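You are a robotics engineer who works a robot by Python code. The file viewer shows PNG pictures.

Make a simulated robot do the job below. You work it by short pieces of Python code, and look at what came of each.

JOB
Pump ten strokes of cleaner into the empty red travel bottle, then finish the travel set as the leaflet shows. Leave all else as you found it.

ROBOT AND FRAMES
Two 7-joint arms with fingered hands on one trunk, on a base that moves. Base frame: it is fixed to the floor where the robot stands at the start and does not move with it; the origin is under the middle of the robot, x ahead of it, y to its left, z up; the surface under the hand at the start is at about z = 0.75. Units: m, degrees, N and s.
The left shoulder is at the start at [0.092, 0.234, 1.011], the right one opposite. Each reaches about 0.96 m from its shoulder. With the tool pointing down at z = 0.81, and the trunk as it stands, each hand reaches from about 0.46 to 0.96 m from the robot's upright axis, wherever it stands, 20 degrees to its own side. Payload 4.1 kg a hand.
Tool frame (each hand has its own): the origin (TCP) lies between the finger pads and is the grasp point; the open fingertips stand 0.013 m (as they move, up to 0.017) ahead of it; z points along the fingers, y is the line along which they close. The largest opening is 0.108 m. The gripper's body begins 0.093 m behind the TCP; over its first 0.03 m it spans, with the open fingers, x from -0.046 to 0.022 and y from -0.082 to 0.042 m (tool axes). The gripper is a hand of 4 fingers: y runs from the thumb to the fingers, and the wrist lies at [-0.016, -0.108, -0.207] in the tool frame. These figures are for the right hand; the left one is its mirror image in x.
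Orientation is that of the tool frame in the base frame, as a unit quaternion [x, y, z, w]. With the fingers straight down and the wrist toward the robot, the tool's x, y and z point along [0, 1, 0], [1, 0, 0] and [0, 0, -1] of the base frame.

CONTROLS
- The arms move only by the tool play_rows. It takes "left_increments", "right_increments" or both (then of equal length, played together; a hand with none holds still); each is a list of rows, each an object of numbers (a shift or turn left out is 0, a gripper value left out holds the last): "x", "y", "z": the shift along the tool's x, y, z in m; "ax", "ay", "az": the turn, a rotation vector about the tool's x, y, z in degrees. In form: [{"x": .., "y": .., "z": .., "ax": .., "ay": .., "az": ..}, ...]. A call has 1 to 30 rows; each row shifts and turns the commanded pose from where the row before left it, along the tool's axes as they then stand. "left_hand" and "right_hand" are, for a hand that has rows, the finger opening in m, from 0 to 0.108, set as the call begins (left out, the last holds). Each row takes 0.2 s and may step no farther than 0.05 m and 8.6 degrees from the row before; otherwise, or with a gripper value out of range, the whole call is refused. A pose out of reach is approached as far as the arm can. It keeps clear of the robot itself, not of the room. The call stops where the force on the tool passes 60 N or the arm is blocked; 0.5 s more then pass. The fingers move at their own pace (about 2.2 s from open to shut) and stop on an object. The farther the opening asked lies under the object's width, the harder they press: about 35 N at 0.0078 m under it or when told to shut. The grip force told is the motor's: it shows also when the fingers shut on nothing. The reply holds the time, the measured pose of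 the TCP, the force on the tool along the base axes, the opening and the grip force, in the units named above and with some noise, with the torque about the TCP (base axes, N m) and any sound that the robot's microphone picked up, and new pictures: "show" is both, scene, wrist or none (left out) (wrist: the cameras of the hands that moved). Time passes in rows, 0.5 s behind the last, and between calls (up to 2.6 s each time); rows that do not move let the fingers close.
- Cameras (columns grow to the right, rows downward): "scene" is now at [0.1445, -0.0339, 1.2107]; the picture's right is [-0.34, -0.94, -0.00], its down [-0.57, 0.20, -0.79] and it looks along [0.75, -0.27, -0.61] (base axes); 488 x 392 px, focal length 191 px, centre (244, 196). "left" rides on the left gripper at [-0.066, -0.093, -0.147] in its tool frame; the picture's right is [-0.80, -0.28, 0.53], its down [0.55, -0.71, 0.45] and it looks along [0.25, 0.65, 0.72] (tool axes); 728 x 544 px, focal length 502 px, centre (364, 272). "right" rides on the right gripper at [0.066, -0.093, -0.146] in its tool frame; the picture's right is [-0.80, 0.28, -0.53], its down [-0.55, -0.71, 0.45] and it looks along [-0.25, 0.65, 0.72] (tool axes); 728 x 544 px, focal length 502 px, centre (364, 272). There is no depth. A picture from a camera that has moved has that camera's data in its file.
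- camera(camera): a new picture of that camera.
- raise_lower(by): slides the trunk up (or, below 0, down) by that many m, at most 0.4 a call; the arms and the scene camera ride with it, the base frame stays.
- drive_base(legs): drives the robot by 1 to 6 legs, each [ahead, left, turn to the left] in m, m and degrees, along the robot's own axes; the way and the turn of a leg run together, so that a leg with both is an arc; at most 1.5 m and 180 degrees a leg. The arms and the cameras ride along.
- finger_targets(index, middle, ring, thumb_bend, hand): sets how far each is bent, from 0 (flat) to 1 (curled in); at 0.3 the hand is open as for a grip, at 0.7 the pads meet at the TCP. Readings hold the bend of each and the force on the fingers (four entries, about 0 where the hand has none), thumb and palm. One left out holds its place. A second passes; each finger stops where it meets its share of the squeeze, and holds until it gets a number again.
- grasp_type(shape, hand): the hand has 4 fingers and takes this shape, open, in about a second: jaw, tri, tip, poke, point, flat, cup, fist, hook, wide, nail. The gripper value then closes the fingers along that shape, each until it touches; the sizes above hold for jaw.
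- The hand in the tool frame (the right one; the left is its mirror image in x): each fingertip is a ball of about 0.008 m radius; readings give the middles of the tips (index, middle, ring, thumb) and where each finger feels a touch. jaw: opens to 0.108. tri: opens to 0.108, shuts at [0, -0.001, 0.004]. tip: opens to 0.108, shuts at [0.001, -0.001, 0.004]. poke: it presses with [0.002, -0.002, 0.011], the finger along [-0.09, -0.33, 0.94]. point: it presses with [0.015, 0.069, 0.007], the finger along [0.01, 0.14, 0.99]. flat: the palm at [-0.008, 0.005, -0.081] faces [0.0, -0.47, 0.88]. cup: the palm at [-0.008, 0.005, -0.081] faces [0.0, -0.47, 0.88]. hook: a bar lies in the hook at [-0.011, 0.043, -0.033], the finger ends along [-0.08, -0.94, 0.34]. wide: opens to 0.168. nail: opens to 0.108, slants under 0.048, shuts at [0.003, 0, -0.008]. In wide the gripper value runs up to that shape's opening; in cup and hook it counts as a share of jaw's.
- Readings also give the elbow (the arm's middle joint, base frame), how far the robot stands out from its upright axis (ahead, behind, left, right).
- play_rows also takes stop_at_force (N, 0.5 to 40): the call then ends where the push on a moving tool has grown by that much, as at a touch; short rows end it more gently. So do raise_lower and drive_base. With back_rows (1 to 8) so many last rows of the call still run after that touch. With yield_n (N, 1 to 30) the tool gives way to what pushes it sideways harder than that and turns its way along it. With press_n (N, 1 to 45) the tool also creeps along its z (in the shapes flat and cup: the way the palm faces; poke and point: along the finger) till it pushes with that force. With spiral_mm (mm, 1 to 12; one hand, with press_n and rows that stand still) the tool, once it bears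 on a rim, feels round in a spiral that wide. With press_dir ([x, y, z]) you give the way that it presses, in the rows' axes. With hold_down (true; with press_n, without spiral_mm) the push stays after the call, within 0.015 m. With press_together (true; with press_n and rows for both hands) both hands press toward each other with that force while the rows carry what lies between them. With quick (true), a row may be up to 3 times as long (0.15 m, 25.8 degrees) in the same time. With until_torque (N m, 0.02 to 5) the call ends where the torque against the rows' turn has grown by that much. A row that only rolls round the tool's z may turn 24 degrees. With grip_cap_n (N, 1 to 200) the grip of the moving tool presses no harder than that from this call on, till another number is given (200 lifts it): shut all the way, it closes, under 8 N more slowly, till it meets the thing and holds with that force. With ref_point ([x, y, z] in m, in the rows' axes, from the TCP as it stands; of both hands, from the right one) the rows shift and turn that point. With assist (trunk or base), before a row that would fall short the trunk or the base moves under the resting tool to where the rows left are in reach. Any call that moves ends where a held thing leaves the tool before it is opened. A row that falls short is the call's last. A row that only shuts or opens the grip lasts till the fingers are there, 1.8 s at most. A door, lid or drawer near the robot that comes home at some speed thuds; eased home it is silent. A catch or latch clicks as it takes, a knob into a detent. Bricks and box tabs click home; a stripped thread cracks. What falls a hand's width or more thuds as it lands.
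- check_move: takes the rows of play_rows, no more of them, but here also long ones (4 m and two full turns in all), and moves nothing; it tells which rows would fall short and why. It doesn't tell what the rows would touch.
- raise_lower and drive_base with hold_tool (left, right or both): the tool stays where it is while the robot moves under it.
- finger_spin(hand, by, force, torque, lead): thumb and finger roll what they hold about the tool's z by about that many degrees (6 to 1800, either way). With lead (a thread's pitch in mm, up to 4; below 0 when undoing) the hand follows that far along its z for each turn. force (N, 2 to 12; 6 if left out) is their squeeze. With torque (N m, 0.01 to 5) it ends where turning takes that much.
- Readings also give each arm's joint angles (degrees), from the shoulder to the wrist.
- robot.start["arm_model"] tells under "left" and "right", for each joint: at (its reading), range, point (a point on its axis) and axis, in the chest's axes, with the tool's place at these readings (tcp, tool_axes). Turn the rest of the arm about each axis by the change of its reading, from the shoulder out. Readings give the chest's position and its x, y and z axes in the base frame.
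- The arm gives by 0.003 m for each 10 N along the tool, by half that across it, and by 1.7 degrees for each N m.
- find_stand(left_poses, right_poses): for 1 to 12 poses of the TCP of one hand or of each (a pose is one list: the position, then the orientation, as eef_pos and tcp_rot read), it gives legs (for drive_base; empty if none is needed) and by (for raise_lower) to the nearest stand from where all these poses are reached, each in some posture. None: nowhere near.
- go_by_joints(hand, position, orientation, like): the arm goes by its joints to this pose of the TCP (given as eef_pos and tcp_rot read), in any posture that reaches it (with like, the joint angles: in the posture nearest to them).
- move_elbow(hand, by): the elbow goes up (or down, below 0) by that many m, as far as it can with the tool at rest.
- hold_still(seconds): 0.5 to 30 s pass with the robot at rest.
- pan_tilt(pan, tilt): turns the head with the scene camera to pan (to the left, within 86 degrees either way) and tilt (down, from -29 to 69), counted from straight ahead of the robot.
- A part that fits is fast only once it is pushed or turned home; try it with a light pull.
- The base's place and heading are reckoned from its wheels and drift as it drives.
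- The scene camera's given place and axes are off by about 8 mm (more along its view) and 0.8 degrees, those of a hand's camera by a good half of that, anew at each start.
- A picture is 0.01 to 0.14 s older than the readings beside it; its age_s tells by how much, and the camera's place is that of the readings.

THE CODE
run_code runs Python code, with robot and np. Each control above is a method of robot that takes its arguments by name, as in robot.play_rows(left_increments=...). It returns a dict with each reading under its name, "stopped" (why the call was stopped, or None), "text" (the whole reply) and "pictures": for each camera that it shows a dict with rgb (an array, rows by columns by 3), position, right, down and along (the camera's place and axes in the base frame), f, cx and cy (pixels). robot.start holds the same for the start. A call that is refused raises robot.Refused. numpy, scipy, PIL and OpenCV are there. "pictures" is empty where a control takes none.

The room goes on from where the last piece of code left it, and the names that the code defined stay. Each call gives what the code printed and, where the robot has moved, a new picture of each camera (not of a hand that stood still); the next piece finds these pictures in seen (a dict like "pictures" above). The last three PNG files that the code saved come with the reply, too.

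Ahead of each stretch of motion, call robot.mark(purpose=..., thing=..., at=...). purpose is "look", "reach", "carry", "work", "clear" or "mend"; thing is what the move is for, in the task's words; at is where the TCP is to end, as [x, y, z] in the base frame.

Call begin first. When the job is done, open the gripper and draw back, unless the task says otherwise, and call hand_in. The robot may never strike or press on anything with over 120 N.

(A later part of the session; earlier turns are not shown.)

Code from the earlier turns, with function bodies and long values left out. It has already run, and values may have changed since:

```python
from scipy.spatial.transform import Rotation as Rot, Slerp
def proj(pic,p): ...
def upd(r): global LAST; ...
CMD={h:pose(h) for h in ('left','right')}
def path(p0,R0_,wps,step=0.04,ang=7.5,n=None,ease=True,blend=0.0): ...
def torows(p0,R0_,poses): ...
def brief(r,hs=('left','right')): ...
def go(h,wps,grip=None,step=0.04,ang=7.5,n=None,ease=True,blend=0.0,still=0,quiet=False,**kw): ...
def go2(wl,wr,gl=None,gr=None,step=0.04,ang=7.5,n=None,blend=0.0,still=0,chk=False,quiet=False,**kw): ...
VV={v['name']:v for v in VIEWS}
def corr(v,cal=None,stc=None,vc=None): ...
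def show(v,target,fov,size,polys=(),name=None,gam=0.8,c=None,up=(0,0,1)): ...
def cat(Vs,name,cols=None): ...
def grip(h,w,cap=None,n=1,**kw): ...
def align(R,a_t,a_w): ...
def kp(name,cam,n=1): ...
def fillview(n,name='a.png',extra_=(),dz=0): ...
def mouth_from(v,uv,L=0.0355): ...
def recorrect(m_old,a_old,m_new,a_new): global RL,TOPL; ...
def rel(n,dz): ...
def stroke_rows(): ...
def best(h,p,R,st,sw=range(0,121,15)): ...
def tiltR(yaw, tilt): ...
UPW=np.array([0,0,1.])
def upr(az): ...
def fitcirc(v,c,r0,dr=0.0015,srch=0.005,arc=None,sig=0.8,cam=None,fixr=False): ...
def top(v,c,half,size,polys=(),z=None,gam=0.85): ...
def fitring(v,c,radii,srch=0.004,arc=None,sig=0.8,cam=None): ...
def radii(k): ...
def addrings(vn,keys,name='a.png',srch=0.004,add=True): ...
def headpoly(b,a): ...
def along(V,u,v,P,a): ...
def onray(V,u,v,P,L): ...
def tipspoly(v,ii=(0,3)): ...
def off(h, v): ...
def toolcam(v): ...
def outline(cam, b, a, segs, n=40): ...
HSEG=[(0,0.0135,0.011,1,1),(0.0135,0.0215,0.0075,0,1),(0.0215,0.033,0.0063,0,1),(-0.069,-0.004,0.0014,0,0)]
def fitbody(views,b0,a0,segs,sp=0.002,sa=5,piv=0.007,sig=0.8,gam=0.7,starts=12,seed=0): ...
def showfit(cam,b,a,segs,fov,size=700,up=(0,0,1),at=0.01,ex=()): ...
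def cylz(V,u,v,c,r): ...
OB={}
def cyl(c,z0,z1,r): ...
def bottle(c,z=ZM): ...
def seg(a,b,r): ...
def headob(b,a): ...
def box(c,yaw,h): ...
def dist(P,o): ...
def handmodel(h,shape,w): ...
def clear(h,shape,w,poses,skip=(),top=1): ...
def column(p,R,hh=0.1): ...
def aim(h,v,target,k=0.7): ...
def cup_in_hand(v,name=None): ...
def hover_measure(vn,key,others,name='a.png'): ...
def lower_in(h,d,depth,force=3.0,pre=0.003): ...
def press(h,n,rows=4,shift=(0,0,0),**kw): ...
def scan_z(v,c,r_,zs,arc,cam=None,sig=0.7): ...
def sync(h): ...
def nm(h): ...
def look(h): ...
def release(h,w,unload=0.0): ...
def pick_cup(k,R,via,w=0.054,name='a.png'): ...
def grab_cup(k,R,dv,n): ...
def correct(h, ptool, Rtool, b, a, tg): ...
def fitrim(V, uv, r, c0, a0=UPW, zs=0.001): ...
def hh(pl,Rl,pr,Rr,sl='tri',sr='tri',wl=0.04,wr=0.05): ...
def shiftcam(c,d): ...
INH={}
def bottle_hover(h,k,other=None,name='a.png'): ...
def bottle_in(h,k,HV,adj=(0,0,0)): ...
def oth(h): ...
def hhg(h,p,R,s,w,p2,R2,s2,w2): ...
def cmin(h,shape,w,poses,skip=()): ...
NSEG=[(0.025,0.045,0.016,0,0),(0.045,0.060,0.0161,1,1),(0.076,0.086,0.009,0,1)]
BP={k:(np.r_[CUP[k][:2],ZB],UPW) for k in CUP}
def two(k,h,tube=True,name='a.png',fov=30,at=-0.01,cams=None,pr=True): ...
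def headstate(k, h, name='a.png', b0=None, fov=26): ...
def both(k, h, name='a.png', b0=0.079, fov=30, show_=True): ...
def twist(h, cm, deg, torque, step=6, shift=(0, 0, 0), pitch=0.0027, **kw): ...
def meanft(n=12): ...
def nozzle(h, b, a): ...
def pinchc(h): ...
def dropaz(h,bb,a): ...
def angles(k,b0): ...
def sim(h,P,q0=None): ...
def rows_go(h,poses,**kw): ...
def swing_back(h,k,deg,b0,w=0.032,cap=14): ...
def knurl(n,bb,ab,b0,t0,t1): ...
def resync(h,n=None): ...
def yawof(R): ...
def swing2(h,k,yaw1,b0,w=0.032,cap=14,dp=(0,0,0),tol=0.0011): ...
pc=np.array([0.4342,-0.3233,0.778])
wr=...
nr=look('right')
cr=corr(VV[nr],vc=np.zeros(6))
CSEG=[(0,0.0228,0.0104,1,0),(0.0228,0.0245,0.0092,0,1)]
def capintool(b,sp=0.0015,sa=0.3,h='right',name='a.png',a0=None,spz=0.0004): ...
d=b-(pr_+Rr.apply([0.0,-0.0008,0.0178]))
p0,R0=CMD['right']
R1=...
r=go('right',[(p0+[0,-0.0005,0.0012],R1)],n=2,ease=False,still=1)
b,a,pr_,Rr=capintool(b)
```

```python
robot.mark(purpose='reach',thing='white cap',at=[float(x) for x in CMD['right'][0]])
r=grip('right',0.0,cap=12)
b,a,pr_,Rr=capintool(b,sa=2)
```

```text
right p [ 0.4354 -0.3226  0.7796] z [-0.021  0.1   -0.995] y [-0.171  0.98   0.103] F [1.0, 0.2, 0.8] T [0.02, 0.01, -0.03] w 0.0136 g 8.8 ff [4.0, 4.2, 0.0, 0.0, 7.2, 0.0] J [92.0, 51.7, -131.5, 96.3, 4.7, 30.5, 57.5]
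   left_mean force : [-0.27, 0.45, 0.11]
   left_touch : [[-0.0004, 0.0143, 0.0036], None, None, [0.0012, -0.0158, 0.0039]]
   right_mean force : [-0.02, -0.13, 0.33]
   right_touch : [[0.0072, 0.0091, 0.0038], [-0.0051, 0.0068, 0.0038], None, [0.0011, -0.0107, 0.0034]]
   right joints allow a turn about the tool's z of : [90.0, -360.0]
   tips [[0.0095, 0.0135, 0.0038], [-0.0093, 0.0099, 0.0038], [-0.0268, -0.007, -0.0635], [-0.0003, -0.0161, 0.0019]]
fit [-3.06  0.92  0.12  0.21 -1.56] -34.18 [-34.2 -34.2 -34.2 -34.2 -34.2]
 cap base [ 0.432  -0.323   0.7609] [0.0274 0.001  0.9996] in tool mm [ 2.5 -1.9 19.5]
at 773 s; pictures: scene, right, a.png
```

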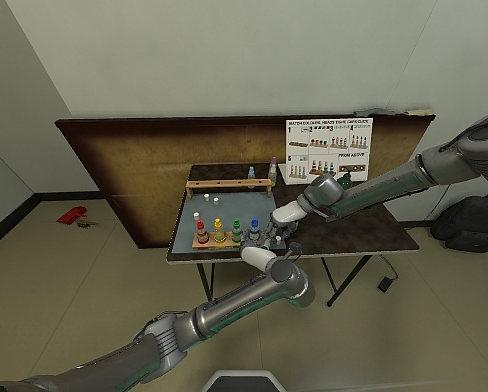

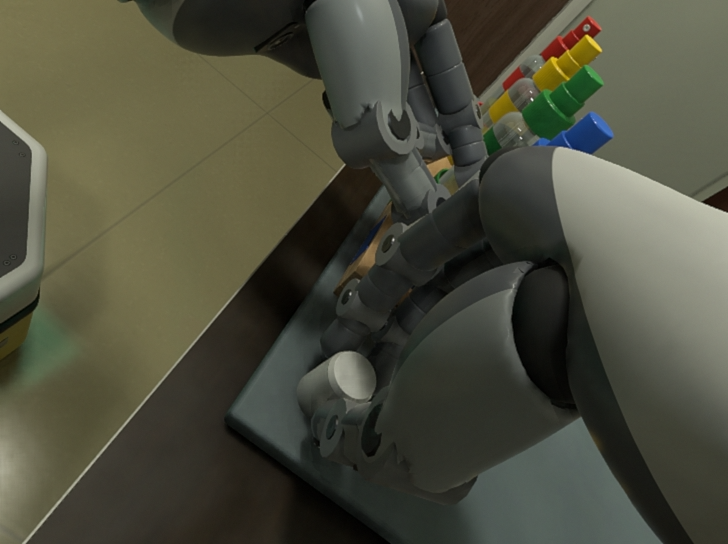

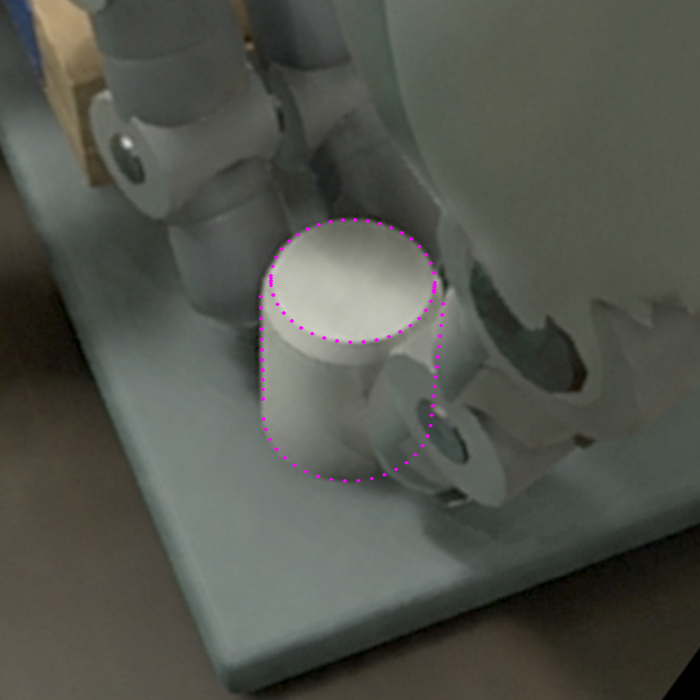

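```python
k='blu'
cl=corr(VV[look('left')],vc=np.zeros(6))
FSEG=NSEG[:2]+[(h0+0.075,h1+0.075,r_,lo,up) for h0,h1,r_,lo,up in HSEG[:3]]
bb,ab=fitbody([cl],*BP[k],FSEG,sp=[0.0012,0.0012,0.0006],sa=1.2,piv=0.06);BP[k]=(bb,ab);top=bb+0.108*ab;print(bb,ab,top)
p0,R0=CMD['right']
Rn=align(Rot.from_euler('z',5,degrees=True)*R0,INH['right'][1],UPW)
pn=top+[0,0,0.006]-Rn.apply(INH['right'][0])
print(pn,Rn.apply([0,0,1]))
robot.mark(purpose='carry',thing='white cap',at=[float(x) for x in pn])
wr=[(p0+[0,-0.007,0.012],R0),(p0+[0,-0.007,0.06],R0),(np.array([p0[0],-0.318,0.90]),Rn),(pn+[0,-0.03,0.012],Rn),(pn+[0,0,0.006],Rn),(pn,Rn)]
r=go('right',wr,step=0.022,blend=0.4,still=1)
def capon(k,h='right',name='a.png',fov=24,sp=0.001,spc=0.0008,hide=False):
    nl=look('left');nr=look('right');C=[corr(VV[n],vc=np.zeros(6)) for n in(nl,nr)];p,R=VV[nl if h=='left' else nr]['tool']
    S=FSEG[:3] if hide else FSEG
    bb,ab=fitbody(C,*BP[k],S,sp=[sp,sp,0.0006],sa=1.2,piv=0.08);BP[k]=(bb,ab);top=bb+0.108*ab
    b,a=fitbody(C,p+R.apply(INH[h][0]),R.apply(INH[h][1]),CSEG,sp=spc,sa=2.5,piv=0.012)
    INH[h]=(R.inv().apply(b-p),R.inv().apply(a));hgt=(b-bb)@ab;off=bb+hgt*ab-b
    print(' top',top,ab,'\n cap',b,a,'cap base over the collar mm',round((hgt-0.0885)*1000,1),'axis-cap mm',(off*1000).round(1),'in tool',(INH[h][0]*1000).round(1))
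    cat([showfit(c_,b,a,CSEG,fov,800,at=-0.004,ex=[np.vstack([outline(c_,bb,ab,S)[0]]*2)]) for c_ in C],name)
    return p,R,b,a,bb,ab,off
CV=capon(k)
```

```text
fit [ 0.23 -0.73 -0.31 -1.26  0.18] -37.41 [-37.4 -37.4 -37.4 -37.4 -37.4]
[ 0.4399 -0.2381  0.7719] [0.002  0.0076 1.    ] [ 0.4401 -0.2372  0.8799]
[ 0.4421 -0.2367  0.9056] [-0.0038  0.1012 -0.9949]
right p [ 0.4429 -0.2366  0.9073] z [-0.007  0.102 -0.995] y [-0.26  0.96  0.1 ] F [-0.6, 0.4, -0.2] T [0.01, -0.02, -0.03] w 0.0134 g 8.0 ff [3.9, 3.7, 0.0, 0.0, 7.1, 0.0] J [104.5, 48.4, -126.1, 96.8, -2.4, 36.1, 74.6]
   left_touch : [[-0.0001, 0.0133, 0.0041], None, None, [0.0007, -0.0158, 0.0032]]
   right_touch : [[0.008, 0.009, 0.0039], [-0.0047, 0.0066, 0.0035], None, [0.0009, -0.0102, 0.0026]]
   right joints allow a turn about the tool's z of : [230.0, -360.0]
   err mm [0.8 0.1 1.7] deg [0.03 0.21 0.02]
fit [ 0.8   0.5  -0.46  0.16 -0.3 ] -63.99 [-64. -64. -64. -64. -64.]
fit [ 0.1   0.96 -1.39 -1.25  1.52] -61.55 [-61.6 -61.6 -61.6 -61.5 -61.4]
 top [ 0.4411 -0.2367  0.8795] [0.0075 0.0099 0.9999] 
 cap [ 0.4412 -0.2362  0.8873] [-0.0255 -0.0198  0.9995] cap base over the collar mm 27.3 axis-cap mm [-0.1 -0.4  0. ] in tool [ 1.8 -1.  21. ]
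at 782 s; pictures: scene, right, a.png
```

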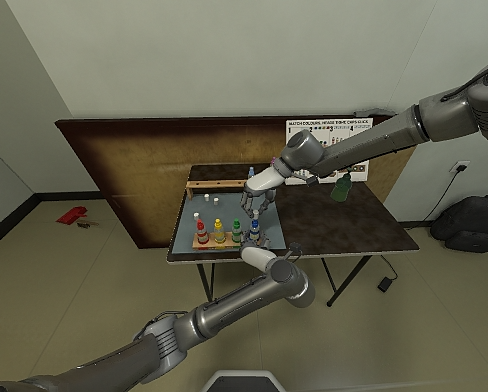

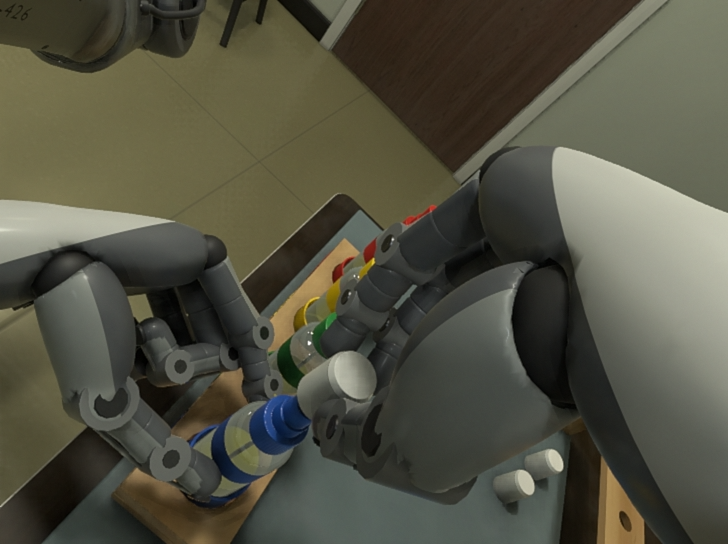

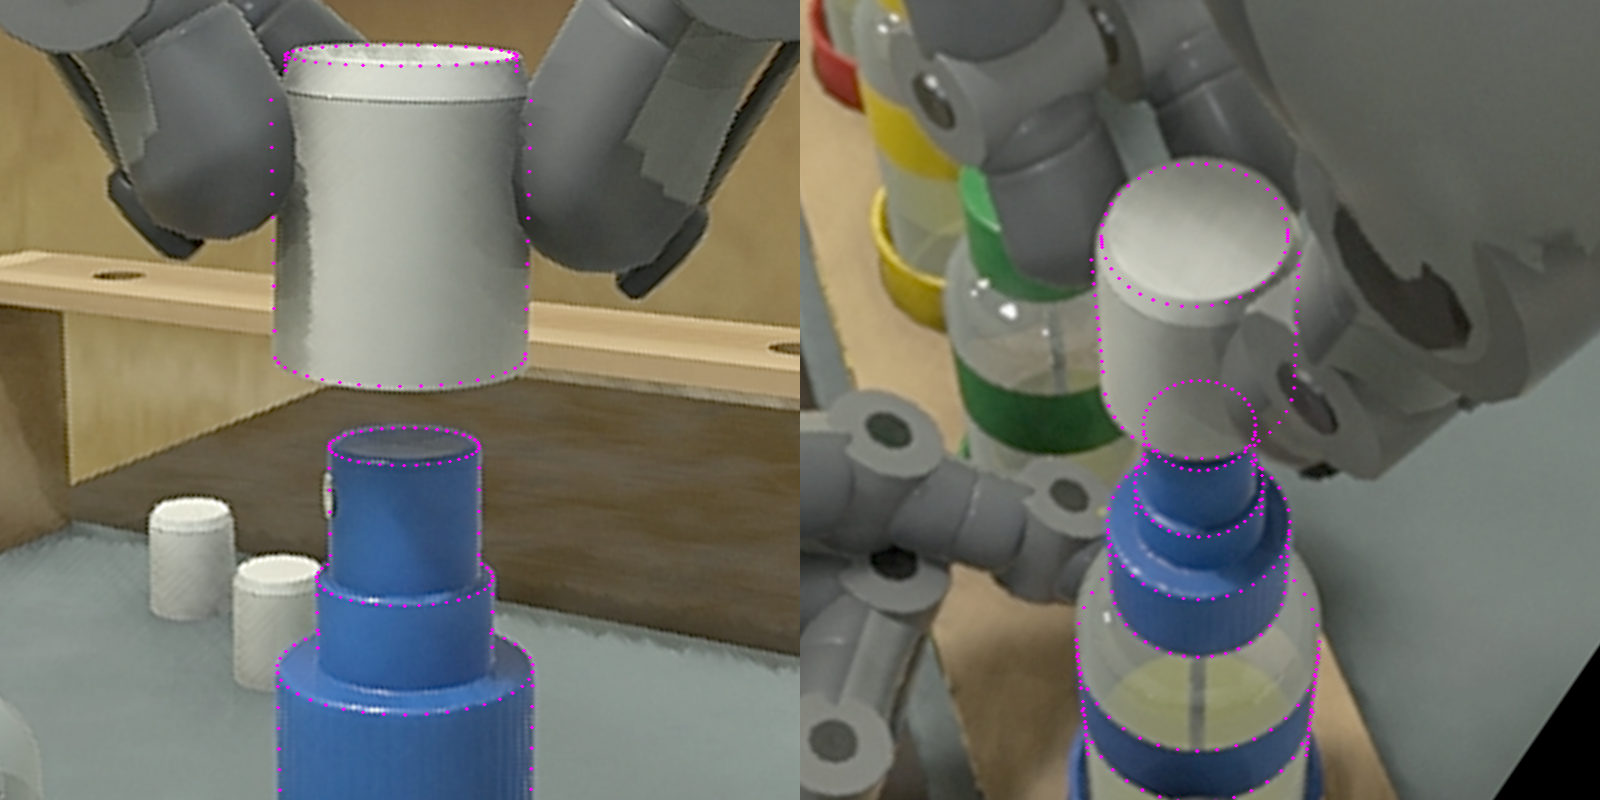

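```python
CSEG=[(0,0.0222,0.0104,1,0),(0.0222,0.0251,0.0092,0,1)]
p,R,b,a,bb,ab,off=CV
p0,R0=CMD['right']
robot.mark(purpose='work',thing='white cap',at=[float(x) for x in p0-[0,0,0.027]])
dR=Rot.from_rotvec(np.cross([-0.012,-0.008,1],[0.004,0.004,1]));Rn=dR*R0
pn=p0+off+(dR.apply(p-b)-(p-b))
r=go('right',[(pn-[0,0,0.005],Rn),(pn-[0,0,0.029]-ab*[0.02,0.02,0],Rn)],step=0.004,ease=False,stop_at_force=3,grip=0.0,grip_cap_n=22)
print(r['text'][:600])
CV=capon(k,hide=True)
```

```text
STOPPED: stopped in row 8 (right hand): the force on the tool changed by as much as was asked; the commanded pose now lies on the row's line, as far along as the tool got
right p [ 0.4434 -0.2357  0.8805] z [-0.016  0.091 -0.996] y [-0.257  0.962  0.092] F [0.3, -0.7, 1.6] T [0.0, -0.02, -0.02] w 0.0102 g 19.6 ff [9.9, 7.6, 0.0, 0.0, 17.5, 0.0] J [101.9, 46.8, -126.3, 95.3, -2.6, 35.3, 73.7]
   left_touch : [[-0.0001, 0.0145, 0.0036], None, None, [0.0013, -0.0179, 0.0023]]
   right_touch : [[0.0065, 0.0083, 0.0035], [-0.0061, 0.0063, 0.0047], None, [0.001, -0.0088, 0.0032]]
   right joints allow a turn about the tool's z of : [230.0, -360.0]
   heard : snap
   stopped in row 8 (right hand) : the force on the tool changed by as much as was asked; the commanded pose now lies on the row's line, as far along as the tool got
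   err mm [1.2 1.4 3.9] deg [ 0.08 -0.21 -0.07]
clock: 785.1
left_eef_pos: [0.4344, -0.2356, 0.8127]
left_tcp_rot: [0.03, 0.819, -0.021, 0.572]
left_ft_force: [-0.4, 0.3, -0.2]
left_ft_torque: [0.01, 0.0, 0.02]
left_grip_width: 0.0257
left_grip_force: 12.7
left_shape: tip
left_bend: [0.61, 1.0, 1.0, 0.59]
left_finger forces: [11.4, 0.1, 0.0, 0.0, 11.0, 0.1]
left_fingertips: [[-0.0003, 0.0193, 0.0045], [0.0093, -0.0028, -0.0633], [0.0264, -0.0038, -0.0712], [0.0012, -0.0219, 0.0027]]
left_touch: [[-0.0001, 0.0145, 0.0036], -, -, [0.0013, -0.0179, 0.0023]]
left_joint angles: [24.9, -1.3, -56.6, 107.1, 118.7, 113.0, -37.0]
left_elbow: [0.1232,
fit [ 0.27  0.71 -1.07  0.59 -0.67] -62.06 [-62.1 -62.1 -62.1 -62.1 -62.1]
fit [-0.03  0.02 -0.56  1.44 -1.05] -65.64 [-65.6 -65.6 -65.6 -65.6 -65.5]
 top [ 0.4417 -0.2357  0.8784] [0.0201 0.0191 0.9996] 
 cap [ 0.4411 -0.2366  0.8597] [0.0049 0.0148 0.9999] cap base over the collar mm 0.8 axis-cap mm [ 0.2  0.5 -0. ] in tool [ 2.1 -1.3 21.6]
at 787 s; pictures: scene, right, a.png
```

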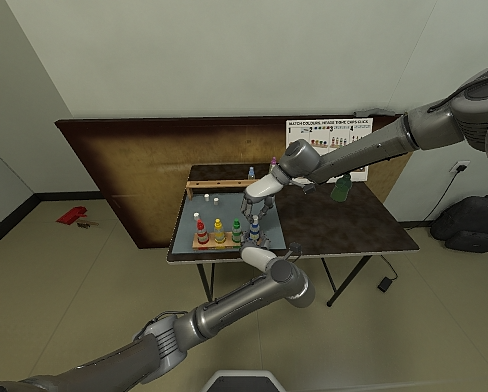

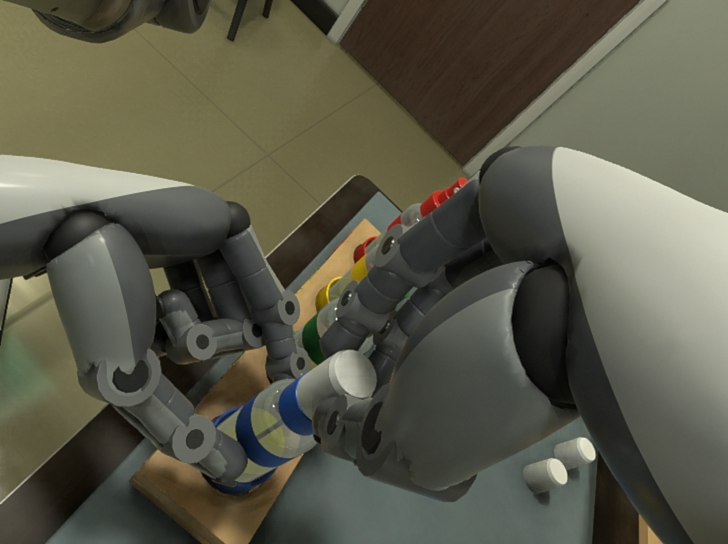

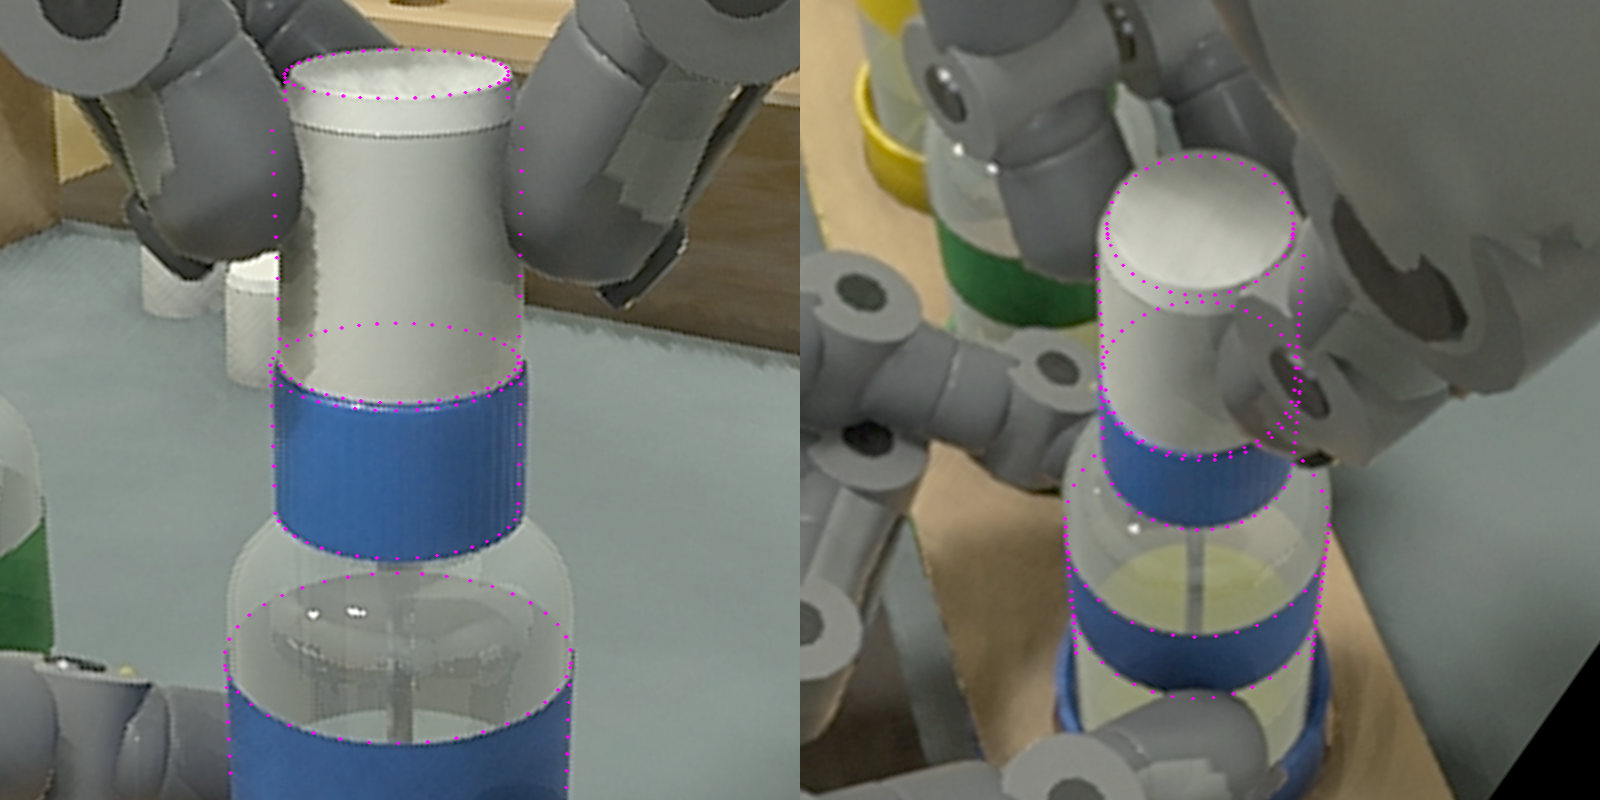

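```python
p0,R0=CMD['right']
r=go('right',[(p0+[0,0,0.0016],R0)],n=2,ease=False,still=3);print(r.get('left_mean force'),r.get('right_mean force'))
CV=capon(k,hide=True)
```

```text
right p [ 0.4424 -0.2373  0.8813] z [-0.016  0.091 -0.996] y [-0.257  0.962  0.092] F [0.0, -0.1, -0.9] T [-0.02, 0.0, 0.0] w 0.0104 g 16.0 ff [9.1, 7.6, 0.0, 0.1, 13.6, 0.0] J [102.0, 46.9, -126.3, 95.4, -2.6, 35.4, 73.7]
   left_mean force : [-0.07, 0.25, 0.56]
   left_touch : [[-0.0006, 0.014, 0.004], None, None, [0.0005, -0.016, 0.0032]]
   right_mean force : [-0.33, -0.28, -0.48]
   right_touch : [[0.007, 0.0089, 0.004], [-0.0061, 0.0051, 0.0036], None, [0.0012, -0.0102, 0.0034]]
   right joints allow a turn about the tool's z of : [230.0, -360.0]
   err mm [-1.  -1.6  0.1] deg [0. 0. 0.]
[-0.07, 0.25, 0.56] [-0.33, -0.28, -0.48]
fit [-0.97 -1.2   0.9  -0.27  0.17] -60.05 [-60. -60. -60. -60. -60.]
fit [-0.35  0.19  1.   -0.91 -0.5 ] -67.7 [-67.7 -67.7 -67.7 -67.7 -67.7]
 top [ 0.4406 -0.237   0.8793] [0.0166 0.0146 0.9998] 
 cap [ 0.44   -0.2375  0.8605] [ 0.0125 -0.0008  0.9999] cap base over the collar mm 0.7 axis-cap mm [ 0.3  0.2 -0. ] in tool [ 2.5 -0.7 20.6]
at 794 s; pictures: scene, a.png
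```

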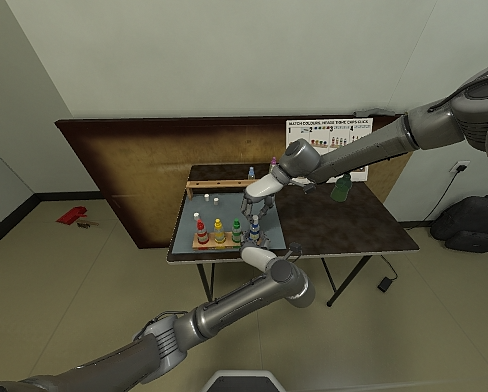

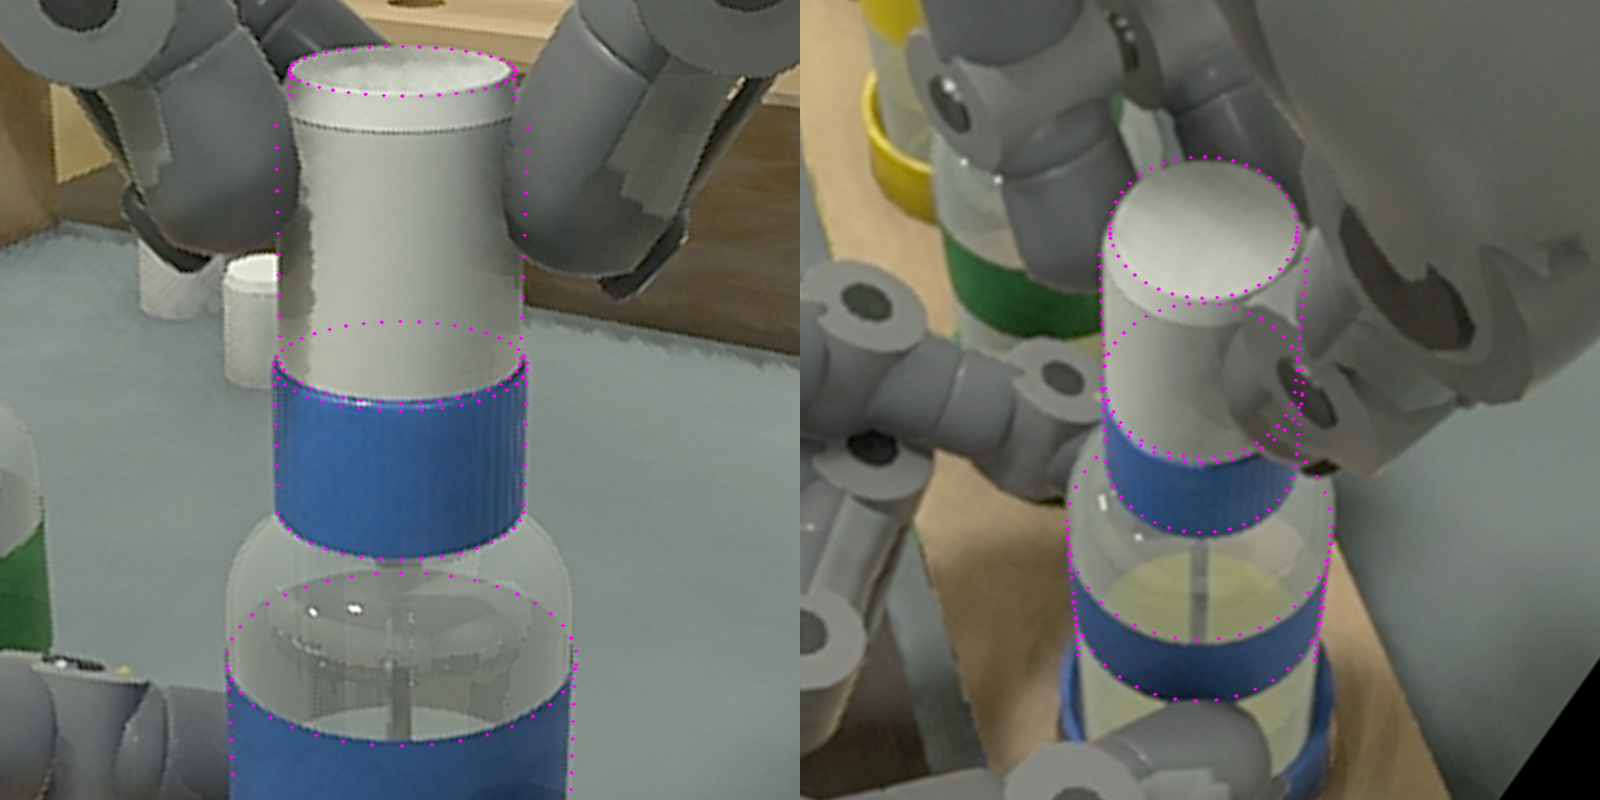

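```python
p0,R0=CMD['right']
r=go('right',[(p0+[0,0,0.0013],R0)],n=1,ease=False,still=3);print(r.get('left_mean force'),r.get('right_mean force'))
CV=capon(k,hide=True)
```

```text
right p [ 0.4429 -0.236   0.8812] z [-0.016  0.091 -0.996] y [-0.257  0.962  0.092] F [0.3, -0.4, -3.2] T [-0.01, 0.02, -0.01] w 0.0106 g 22.5 ff [13.9, 9.2, 0.0, 0.0, 17.9, 0.1] J [102.1, 46.9, -126.3, 95.4, -2.6, 35.4, 73.8]
   left_mean force : [0.22, 0.5, 1.8]
   left_touch : [[-0.0004, 0.0138, 0.0045], None, None, [0.0016, -0.0157, 0.0027]]
   right_mean force : [-0.09, -0.37, -1.99]
   right_touch : [[0.0055, 0.0103, 0.0043], [-0.006, 0.0058, 0.004], None, [0.0008, -0.0093, 0.0035]]
   right joints allow a turn about the tool's z of : [230.0, -360.0]
   err mm [-0.5 -0.3 -1.3] deg [0. 0. 0.]
[0.22, 0.5, 1.8] [-0.09, -0.37, -1.99]
fit [ 0.84  0.08  0.83 -0.33 -0.46] -64.1 [-64.1 -64.1 -64.1 -64.1 -64.1]
fit [ 0.08 -1.7   0.41  1.41 -0.81] -70.85 [-70.9 -70.9 -70.9 -70.9 -70.9]
 top [ 0.4417 -0.2371  0.8801] [0.024  0.0081 0.9997] 
 cap [ 0.4404 -0.238   0.8616] [0.0285 0.02   0.9994] cap base over the collar mm 1.0 axis-cap mm [ 0.8  0.7 -0. ] in tool [ 3.1 -2.5 20. ]
at 800 s; pictures: scene, a.png
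```

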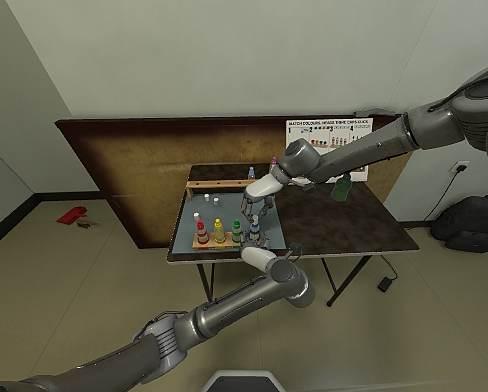

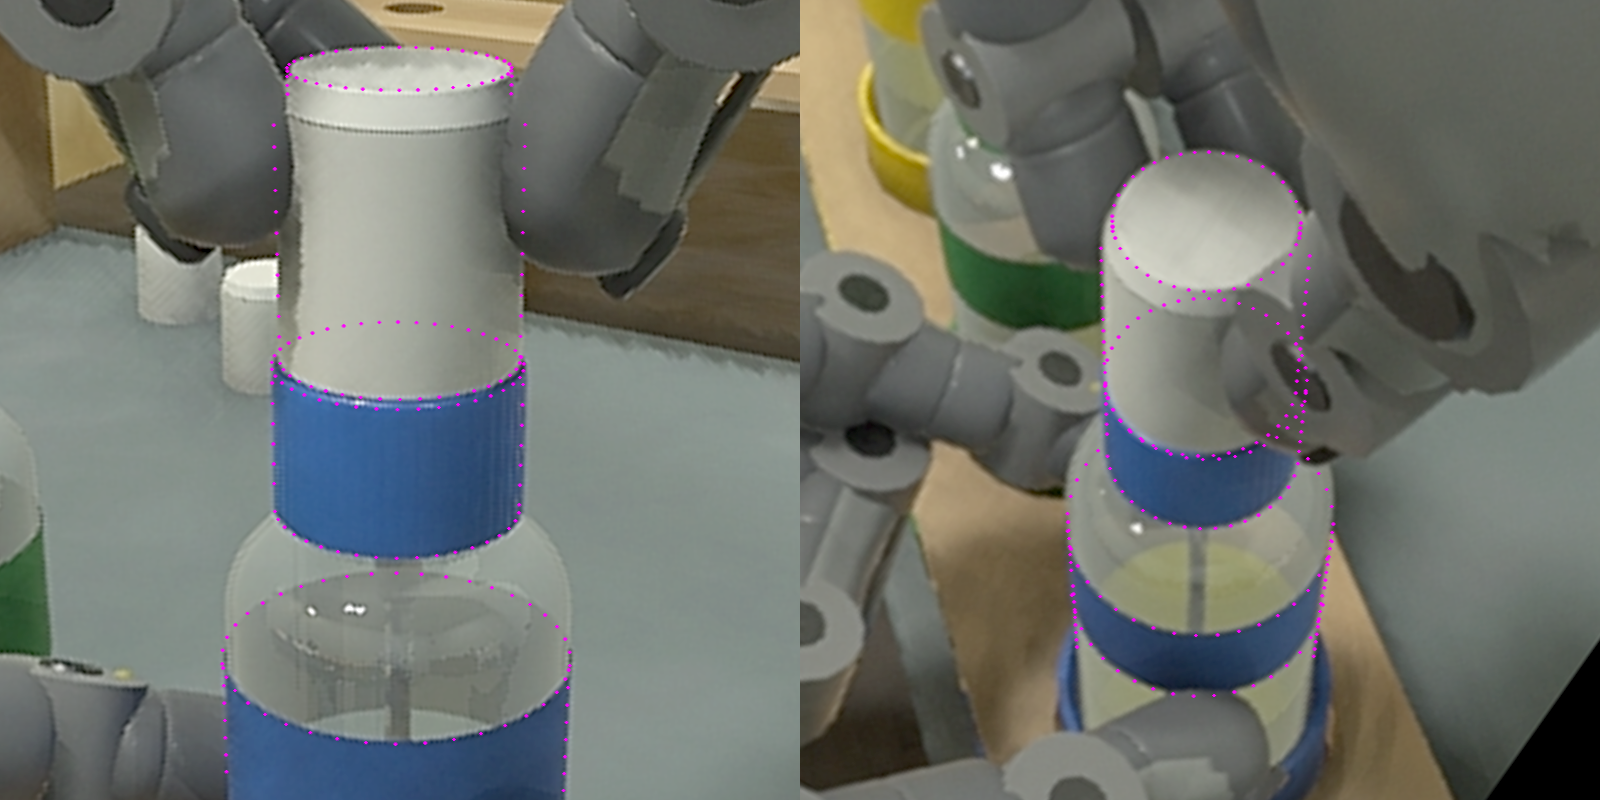

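```python
def spheres(cam,P,rr):
    out=[]
    for p_,r_ in zip(P,rr):
        w=p_-cam['position'];w/=np.linalg.norm(w);u=np.cross(w,[0,0,1.]);u/=np.linalg.norm(u);v=np.cross(w,u);t=np.linspace(0,2*np.pi,16,endpoint=False)
        out.append(p_+r_*(np.outer(np.cos(t),u)+np.outer(np.sin(t),v)))
    return out
nl=look('left');nr=look('right');cl=corr(VV[nl],vc=np.zeros(6));cr=corr(VV[nr],vc=np.zeros(6));p,R=VV[nr]['tool']
N,P,rr=handmodel('right','tri',0.0106);Q=p+R.apply(P)
sel=[i for i,n in enumerate(N) if n not in('wrist','cam') and i%5 in(0,4)]
V1=show(None,p+[0,0,0.02],60,900,spheres(cl,Q[sel],rr[sel]),c=cl)
cat([V1],'a.png')
# list the earlier left-camera views in which the right hand is seen
print([n for n in VV if VV[n]['cam']=='left'][-60:])
```

```text
['L177', 'L179', 'L180', 'L182', 'L183', 'L185', 'L187', 'L189', 'L191', 'L193', 'L195', 'L197', 'L199', 'L201', 'L203', 'L205', 'L207', 'L209', 'L211', 'L213', 'L215', 'L217', 'L219', 'L221', 'L224', 'L225', 'L227', 'L229', 'L231', 'L234', 'L236', 'L239', 'L240', 'L242', 'L244', 'L246', 'L248', 'L250', 'L252', 'L254', 'L256', 'L258', 'L260', 'L262', 'L264', 'L266', 'L268', 'L270', 'L272', 'L274', 'L276', 'L278', 'L280', 'L282', 'L290', 'L291', 'L293', 'L295', 'L297', 'L299']
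at 804 s; pictures: a.png
```

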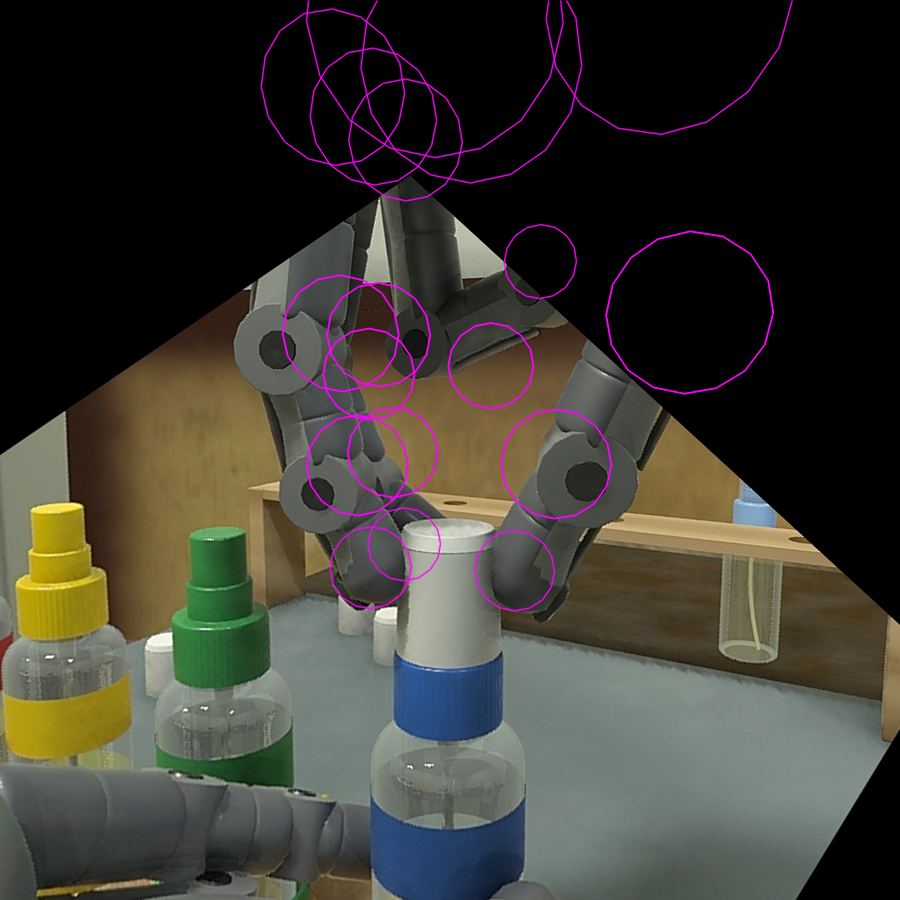

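```python
def handmodel(h,shape,w):
    S=[];y=w/2+0.008
    def chain(name,pts,rs):
        for i in range(len(pts)-1):
            for t in np.linspace(0,1,5):S.append((name,np.array(pts[i])*(1-t)+np.array(pts[i+1])*t,rs[i]*(1-t)+rs[i+1]*t))
    k=(0.062-y)/0.054
    def finger(n,x,xb): chain(n,[(x,y,0.004),(x,y+0.002+0.010*k,-0.012),(.5*(x+xb),y-0.003+0.028*k,-0.038),(xb,0.027,-0.085)],[.009,.0105,.0115,.014])
    def curled(n,x): chain(n,[(x,-0.004,-0.07),(x,-0.006,-0.051),(x,0.023,-0.038),(x,0.027,-0.085)],[.009,.0105,.0115,.014])
    finger('index',0.009 if shape!='tip' else 0.0,0.01)
    curled('middle',-0.01) if shape=='tip' else finger('middle',-0.01,-0.009)
    finger('ring',-0.028,-0.028) if shape=='jaw' else curled('ring',-0.028)
    chain('thumb',[(-0.002,-y,0.003),(0,-y-0.013*k,-0.018),(0.003,-max(0.042,y*0.9),-0.05),(0.004,-0.03,-0.10)],[.009,.0115,.016,.022])
    for x in(-0.025,0.0):chain('palm',[(x,0.012,-0.10),(x,-0.05,-0.14)],[.026,.028])
    chain('wrist',[(-0.016,-0.065,-0.155),(-0.016,-0.108,-0.207),(-0.016,-0.135,-0.24)],[.042,.05,.05]);chain('cam',[(0.07,-0.10,-0.155),(0.045,-0.10,-0.17)],[.027,.02])
    P=np.array([s[1] for s in S]);P[:,0]*=1 if h=='right' else -1
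    return [s[0] for s in S],P,np.array([s[2] for s in S])
OB.pop('cap4',None);OB['Hblu']=[('cyl',np.array([0.4405,-0.2372]),0.8468,0.886,0.011)]
CAP={'cap1':np.array([0.6592,-0.0358]),'cap2':np.array([0.6342,-0.081]),'cap3':np.array([0.5449,-0.0115])}
for c in('cap2','cap1'):
    for y in(90,105,120):
        for t in(10,20,30,40,50):
            R_=tiltR(y,t);p_=np.array([*CAP[c],0.7745])-R_.apply([0,-0.0008,0.004])
            print(c,y,t,clear('right','tri',0.033,[(p_,R_)],skip=(c,)+(('cap2',) if c=='cap1' else()),top=4))
```

```text
cap2 90 10 -6.3:rack/ring 1.5:cap1/middle 3.9:mat/index 13.9:table/index
cap2 90 20 2.4:mat/index 3.0:rack/ring 3.7:cap1/middle 12.4:table/index
cap2 90 30 1.0:mat/index 5.4:cap1/middle 10.3:rack/ring 11.0:table/index
cap2 90 40 -0.3:mat/index 2.5:bgrn/cam 6.4:Hgrn/cam 6.7:cap1/middle
cap2 90 50 -10.8:bgrn/cam -1.4:mat/index 3.0:Hgrn/cam 6.7:cgrn/cam
cap2 105 10 -3.9:rack/ring 3.9:mat/index 8.1:cap1/middle 13.9:table/index
cap2 105 20 2.4:mat/index 6.4:rack/ring 9.5:cap1/middle 12.4:table/index
cap2 105 30 1.0:mat/index 10.2:cap1/middle 11.0:table/index 16.2:rack/ring
cap2 105 40 -0.3:mat/index 9.7:table/index 11.1:cap1/middle 24.8:rack/ring
cap2 105 50 -1.4:mat/index 8.6:table/index 12.2:cap1/middle 20.4:bblu/cam
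cap2 120 10 -3.6:rack/ring 3.9:mat/index 13.9:table/index 14.9:cap1/middle
cap2 120 20 2.4:mat/index 5.8:rack/ring 12.4:table/index 15.4:cap1/middle
cap2 120 30 1.0:mat/index 11.0:table/index 15.3:rack/ring 16.1:cap1/middle
cap2 120 40 -0.3:mat/index 9.7:table/index 17.1:cap1/middle 24.8:rack/ring
cap2 120 50 -1.4:mat/index 8.6:table/index 18.4:cap1/middle 33.9:rack/ring
cap1 90 10 -12.9:rack/ring 3.9:mat/index 13.9:table/index 81.1:cap3/index
cap1 90 20 -15.1:rack/ring 2.4:mat/index 12.4:table/index 73.6:cap3/index
cap1 90 30 -12.8:rack/ring 1.0:mat/index 11.0:table/index 52.2:Hyel/cam
cap1 90 40 -4.8:rack/ring -0.3:mat/index 9.7:table/index 31.1:byel/cam
cap1 90 50 -1.4:mat/index 2.4:rack/ring 8.6:table/index 19.3:byel/cam
cap1 105 10 -12.9:rack/ring 3.9:mat/index 13.9:table/index 71.2:cap3/index
cap1 105 20 -15.1:rack/ring 2.4:mat/index 12.4:table/index 64.1:cap3/index
cap1 105 30 -10.8:rack/ring 1.0:mat/index 11.0:table/index 55.5:cap3/index
cap1 105 40 -1.4:rack/ring -0.3:mat/index 9.7:table/index 45.0:cap3/index
cap1 105 50 -1.4:mat/index 7.3:rack/ring 8.6:table/index 32.9:cap3/index
cap1 120 10 -15.6:rack/thumb 3.9:mat/index 13.9:table/index 62.9:cap3/index
cap1 120 20 -13.9:rack/thumb 2.4:mat/index 12.4:table/index 56.3:cap3/index
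cap1 120 30 -11.9:rack/ring 1.0:mat/index 11.0:table/index 49.9:cap3/index
cap1 120 40 -2.5:rack/ring -0.3:mat/index 9.7:table/index 43.2:cap3/index
cap1 120 50 -1.4:mat/index 6.6:rack/ring 8.6:table/index 36.2:cap3/index
at 804 s; pictures: none, as the robot has not moved
```

```python
HD={'grn':np.array([0.4345,-0.1778]),'yel':np.array([0.4321,-0.1185]),'red':np.array([0.4291,-0.0585])}
pl,Rl=VV[look('left')]['tool'];cl=corr(VV[look('left')],vc=np.zeros(6))
PLACE=[('grn',tiltR(108,24),'tri'),('yel',tiltR(105,0),'tri'),('red',tiltR(118,52),'tip'),('red',tiltR(140,52),'tip')]
for d in([-0.06,0.004,0.015],[-0.09,0.005,0.01],[-0.11,0.01,0.0],[-0.11,0.01,-0.02],[-0.13,0.03,-0.02]):
    d=np.array(d);c2=dict(cl);c2['position']=cl['position']+d
    print(d,[proj(c2,np.array([[*HD[k_],0.90],[*HD[k_],0.85]])).round().tolist() for k_ in HD])
    print('    ',[hh(pl+d,Rl,np.array([*HD[k_],0.878]),R_,'tip',s_,0.04,0.034) for k_,R_,s_ in PLACE])
    r=robot.check_move(left_increments=torows(*CMD['left'],[(CMD['left'][0]+d,CMD['left'][1])]));print('    ',r['text'].split('\n')[0])
```

```text
[-0.06   0.004  0.015] [[[530.0, 174.0], [454.0, 254.0]], [[464.0, 101.0], [403.0, 177.0]], [[412.0, 44.0], [362.0, 116.0]]]
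     [(np.float64(54.5), 'cam', 'cam'), (np.float64(81.2), 'index', 'thumb'), (np.float64(21.4), 'palm', 'cam'), (np.float64(57.8), 'thumb', 'cam')]
     every row is in reach
[-0.09   0.005  0.01 ] [[[575.0, 187.0], [500.0, 261.0]], [[506.0, 116.0], [446.0, 187.0]], [[453.0, 61.0], [402.0, 128.0]]]
     [(np.float64(80.1), 'index', 'index'), (np.float64(103.7), 'index', 'thumb'), (np.float64(43.2), 'index', 'cam'), (np.float64(76.6), 'thumb', 'cam')]
     every row is in reach
[-0.11  0.01  0.  ] [[[618.0, 190.0], [540.0, 262.0]], [[546.0, 120.0], [483.0, 189.0]], [[488.0, 65.0], [436.0, 131.0]]]
     [(np.float64(98.0), 'index', 'index'), (np.float64(121.2), 'index', 'thumb'), (np.float64(63.1), 'index', 'cam'), (np.float64(95.4), 'thumb', 'cam')]
     every row is in reach
[-0.11  0.01 -0.02] [[[654.0, 157.0], [570.0, 235.0]], [[574.0, 88.0], [507.0, 163.0]], [[511.0, 35.0], [456.0, 106.0]]]
     [(np.float64(109.2), 'index', 'index'), (np.float64(131.3), 'index', 'thumb'), (np.float64(78.8), 'index', 'cam'), (np.float64(112.2), 'thumb', 'cam')]
     every row is in reach
[-0.13  0.03 -0.02] [[[702.0, 197.0], [613.0, 271.0]], [[616.0, 123.0], [545.0, 195.0]], [[548.0, 66.0], [490.0, 134.0]]]
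     [(np.float64(119.4), 'index', 'index'), (np.float64(139.8), 'index', 'index'), (np.float64(87.1), 'thumb', 'cam'), (np.float64(123.8), 'thumb', 'cam')]
     every row is in reach
at 811 s; pictures: scene
```

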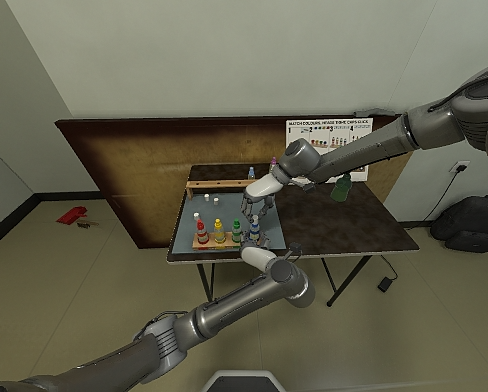

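```python
Rg=tiltR(110,25);pg=np.array([*CAP['cap2'],0.7755])-Rg.apply([0,-0.0008,0.004]);zg=Rg.apply([0,0,1])
p0,R0=CMD['right'];pl,Rl=CMD['left']
pre=pg-0.036*zg+[-0.004,0,0]
wr=[(p0+[0,0,0.03],R0),(p0+[0.045,0.03,0.04],R0),(pre+[-0.03,-0.015,0.045],Rg),(pre,Rg)]
wl=[(pl-0.04*Rl.apply([0,0,1]),Rl),(pl+[-0.10,0.008,0.012],Rl)]
PR=path(p0,R0,wr,0.03,7.5,13,True,0.4);PL=path(pl,Rl,wl,0.03,7.5,13,True,0.4)
print(clear('right','tri',0.033,PR,top=5));print(clear('right','tri',0.033,path(pre,Rg,[(pg,Rg)],0.005),top=5));print(clear('left','tip',0.04,PL,top=4))
print([hh(*a_,*b_,'tip','tri',0.04,0.034)[0] for a_,b_ in zip(PL,PR)])
go2(wl,wr+[(pg,Rg)],n=15,blend=0.3,chk=True);
```

```text
4.5:Hblu/thumb 20.6:Hgrn/middle 21.6:cap2/thumb 25.9:bblu/thumb 31.1:rack/thumb
2.7:mat/index 4.0:cap2/thumb 11.2:rack/ring 11.6:cap1/middle 12.7:table/index
-3.9:bgrn/index -0.3:bblu/thumb 11.8:cblu/thumb 14.2:cgrn/index
[np.float64(49.7), np.float64(68.9), np.float64(83.6), np.float64(98.3), np.float64(107.9), np.float64(123.2), np.float64(143.5), np.float64(166.9), np.float64(169.2), np.float64(166.3), np.float64(166.9), np.float64(172.2), np.float64(176.3)]
15 every row is in reach
left fingertips at the last pose, as now bent (base frame): [[0.339, -0.208, 0.824], [0.271, -0.225, 0.839], [0.258, -0.225, 0.824], [0.335, -0.249, 0.823]]
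right fingertips at the last pose, as now bent (base frame): [[0.619, -0.072, 0.77], [0.638, -0.07, 0.779], [0.627, -0.087, 0.854], [0.637, -0.095, 0.776]]
at 815 s; pictures: scene
```

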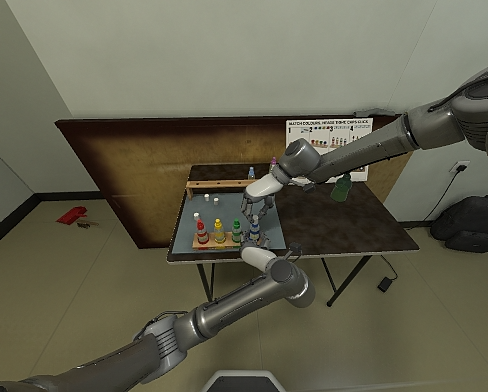

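```python
robot.mark(purpose='clear',thing='blue bottle',at=[float(x) for x in wl[-1][0]])
r=go('right',[(CMD['right'][0]-[0,0,0.0022],CMD['right'][1])],n=1,quiet=True)
r=upd(robot.play_rows(right_increments=[dict(x=0.)]*2,right_hand=0.033,left_increments=[dict(x=0.)]*2,left_hand=0.037))
brief(r)
robot.mark(purpose='reach',thing='white cap',at=[float(x) for x in pg])
r=go2(wl,wr,n=13,blend=0.4,still=1)
b,a,pr_,Rr=capintool(np.array([*CAP['cap2'],0.760]),sp=0.002)
```

```text
left p [ 0.4343 -0.2357  0.8129] z [ 0.936 -0.069 -0.344] y [ 0.073  0.997 -0.   ] F [-0.5, 1.1, 0.5] T [0.02, 0.01, 0.03] w 0.0378 g 0.1 ff [0.1, 0.1, 0.0, 0.0, 0.0, 0.0] J [24.9, -1.3, -56.6, 107.1, 118.7, 113.0, -37.0]
right p [ 0.4436 -0.237   0.8806] z [-0.016  0.091 -0.996] y [-0.257  0.962  0.092] F [-0.3, -0.5, 0.0] T [-0.01, 0.0, -0.01] w 0.0343 g 0.1 ff [0.0, 0.0, 0.1, 0.0, 0.0, 0.1] J [101.9, 46.8, -126.2, 95.3, -2.6, 35.4, 73.7]
   left_mean force : [-0.11, 0.26, -0.25]
   right_mean force : [0.07, -0.04, 0.13]
   left joints allow a turn about the tool's z of : [180.0, -20.0]
   right joints allow a turn about the tool's z of : [230.0, -360.0]
left p [ 0.3336 -0.2253  0.8246] z [ 0.936 -0.069 -0.344] y [ 0.073  0.997 -0.   ] F [0.5, -0.3, 0.1] T [-0.02, 0.02, 0.03] w 0.0378 g 0.1 ff [0.1, 0.0, 0.1, 0.0, 0.0, 0.0] J [12.1, -2.0, -65.4, 120.2, 103.6, 115.6, -45.0]
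right p [ 0.6122 -0.0857  0.8104] z [ 0.395  0.142 -0.908] y [-0.346  0.938 -0.004] F [-0.6, -0.6, -0.4] T [0.0, 0.03, -0.04] w 0.0343 g 0.0 ff [0.1, 0.0, 0.1, 0.0, 0.0, 0.0] J [90.3, 19.5, -118.8, 54.9, -1.8, 31.0, 59.3]
   left joints allow a turn about the tool's z of : [180.0, -10.0]
   right joints allow a turn about the tool's z of : [210.0, -30.0]
   left err mm [-1.3  1.7 -0.9] deg [ 0.01  0.14 -0.2 ]
   right err mm [-1.8  0.3 -1.4] deg [-0.26  0.1   0.23]
fit [ 1.03 -0.1   0.05  0.04  0.01] -23.35 [-23.4 -23.4 -23.4 -23.4 -23.4]
 cap base [ 0.6352 -0.0811  0.76  ] [-0.0001  0.0007  1.    ] in tool mm [ 0.4 -2.5 56. ]
at 823 s; pictures: scene, right, left, a.png
```

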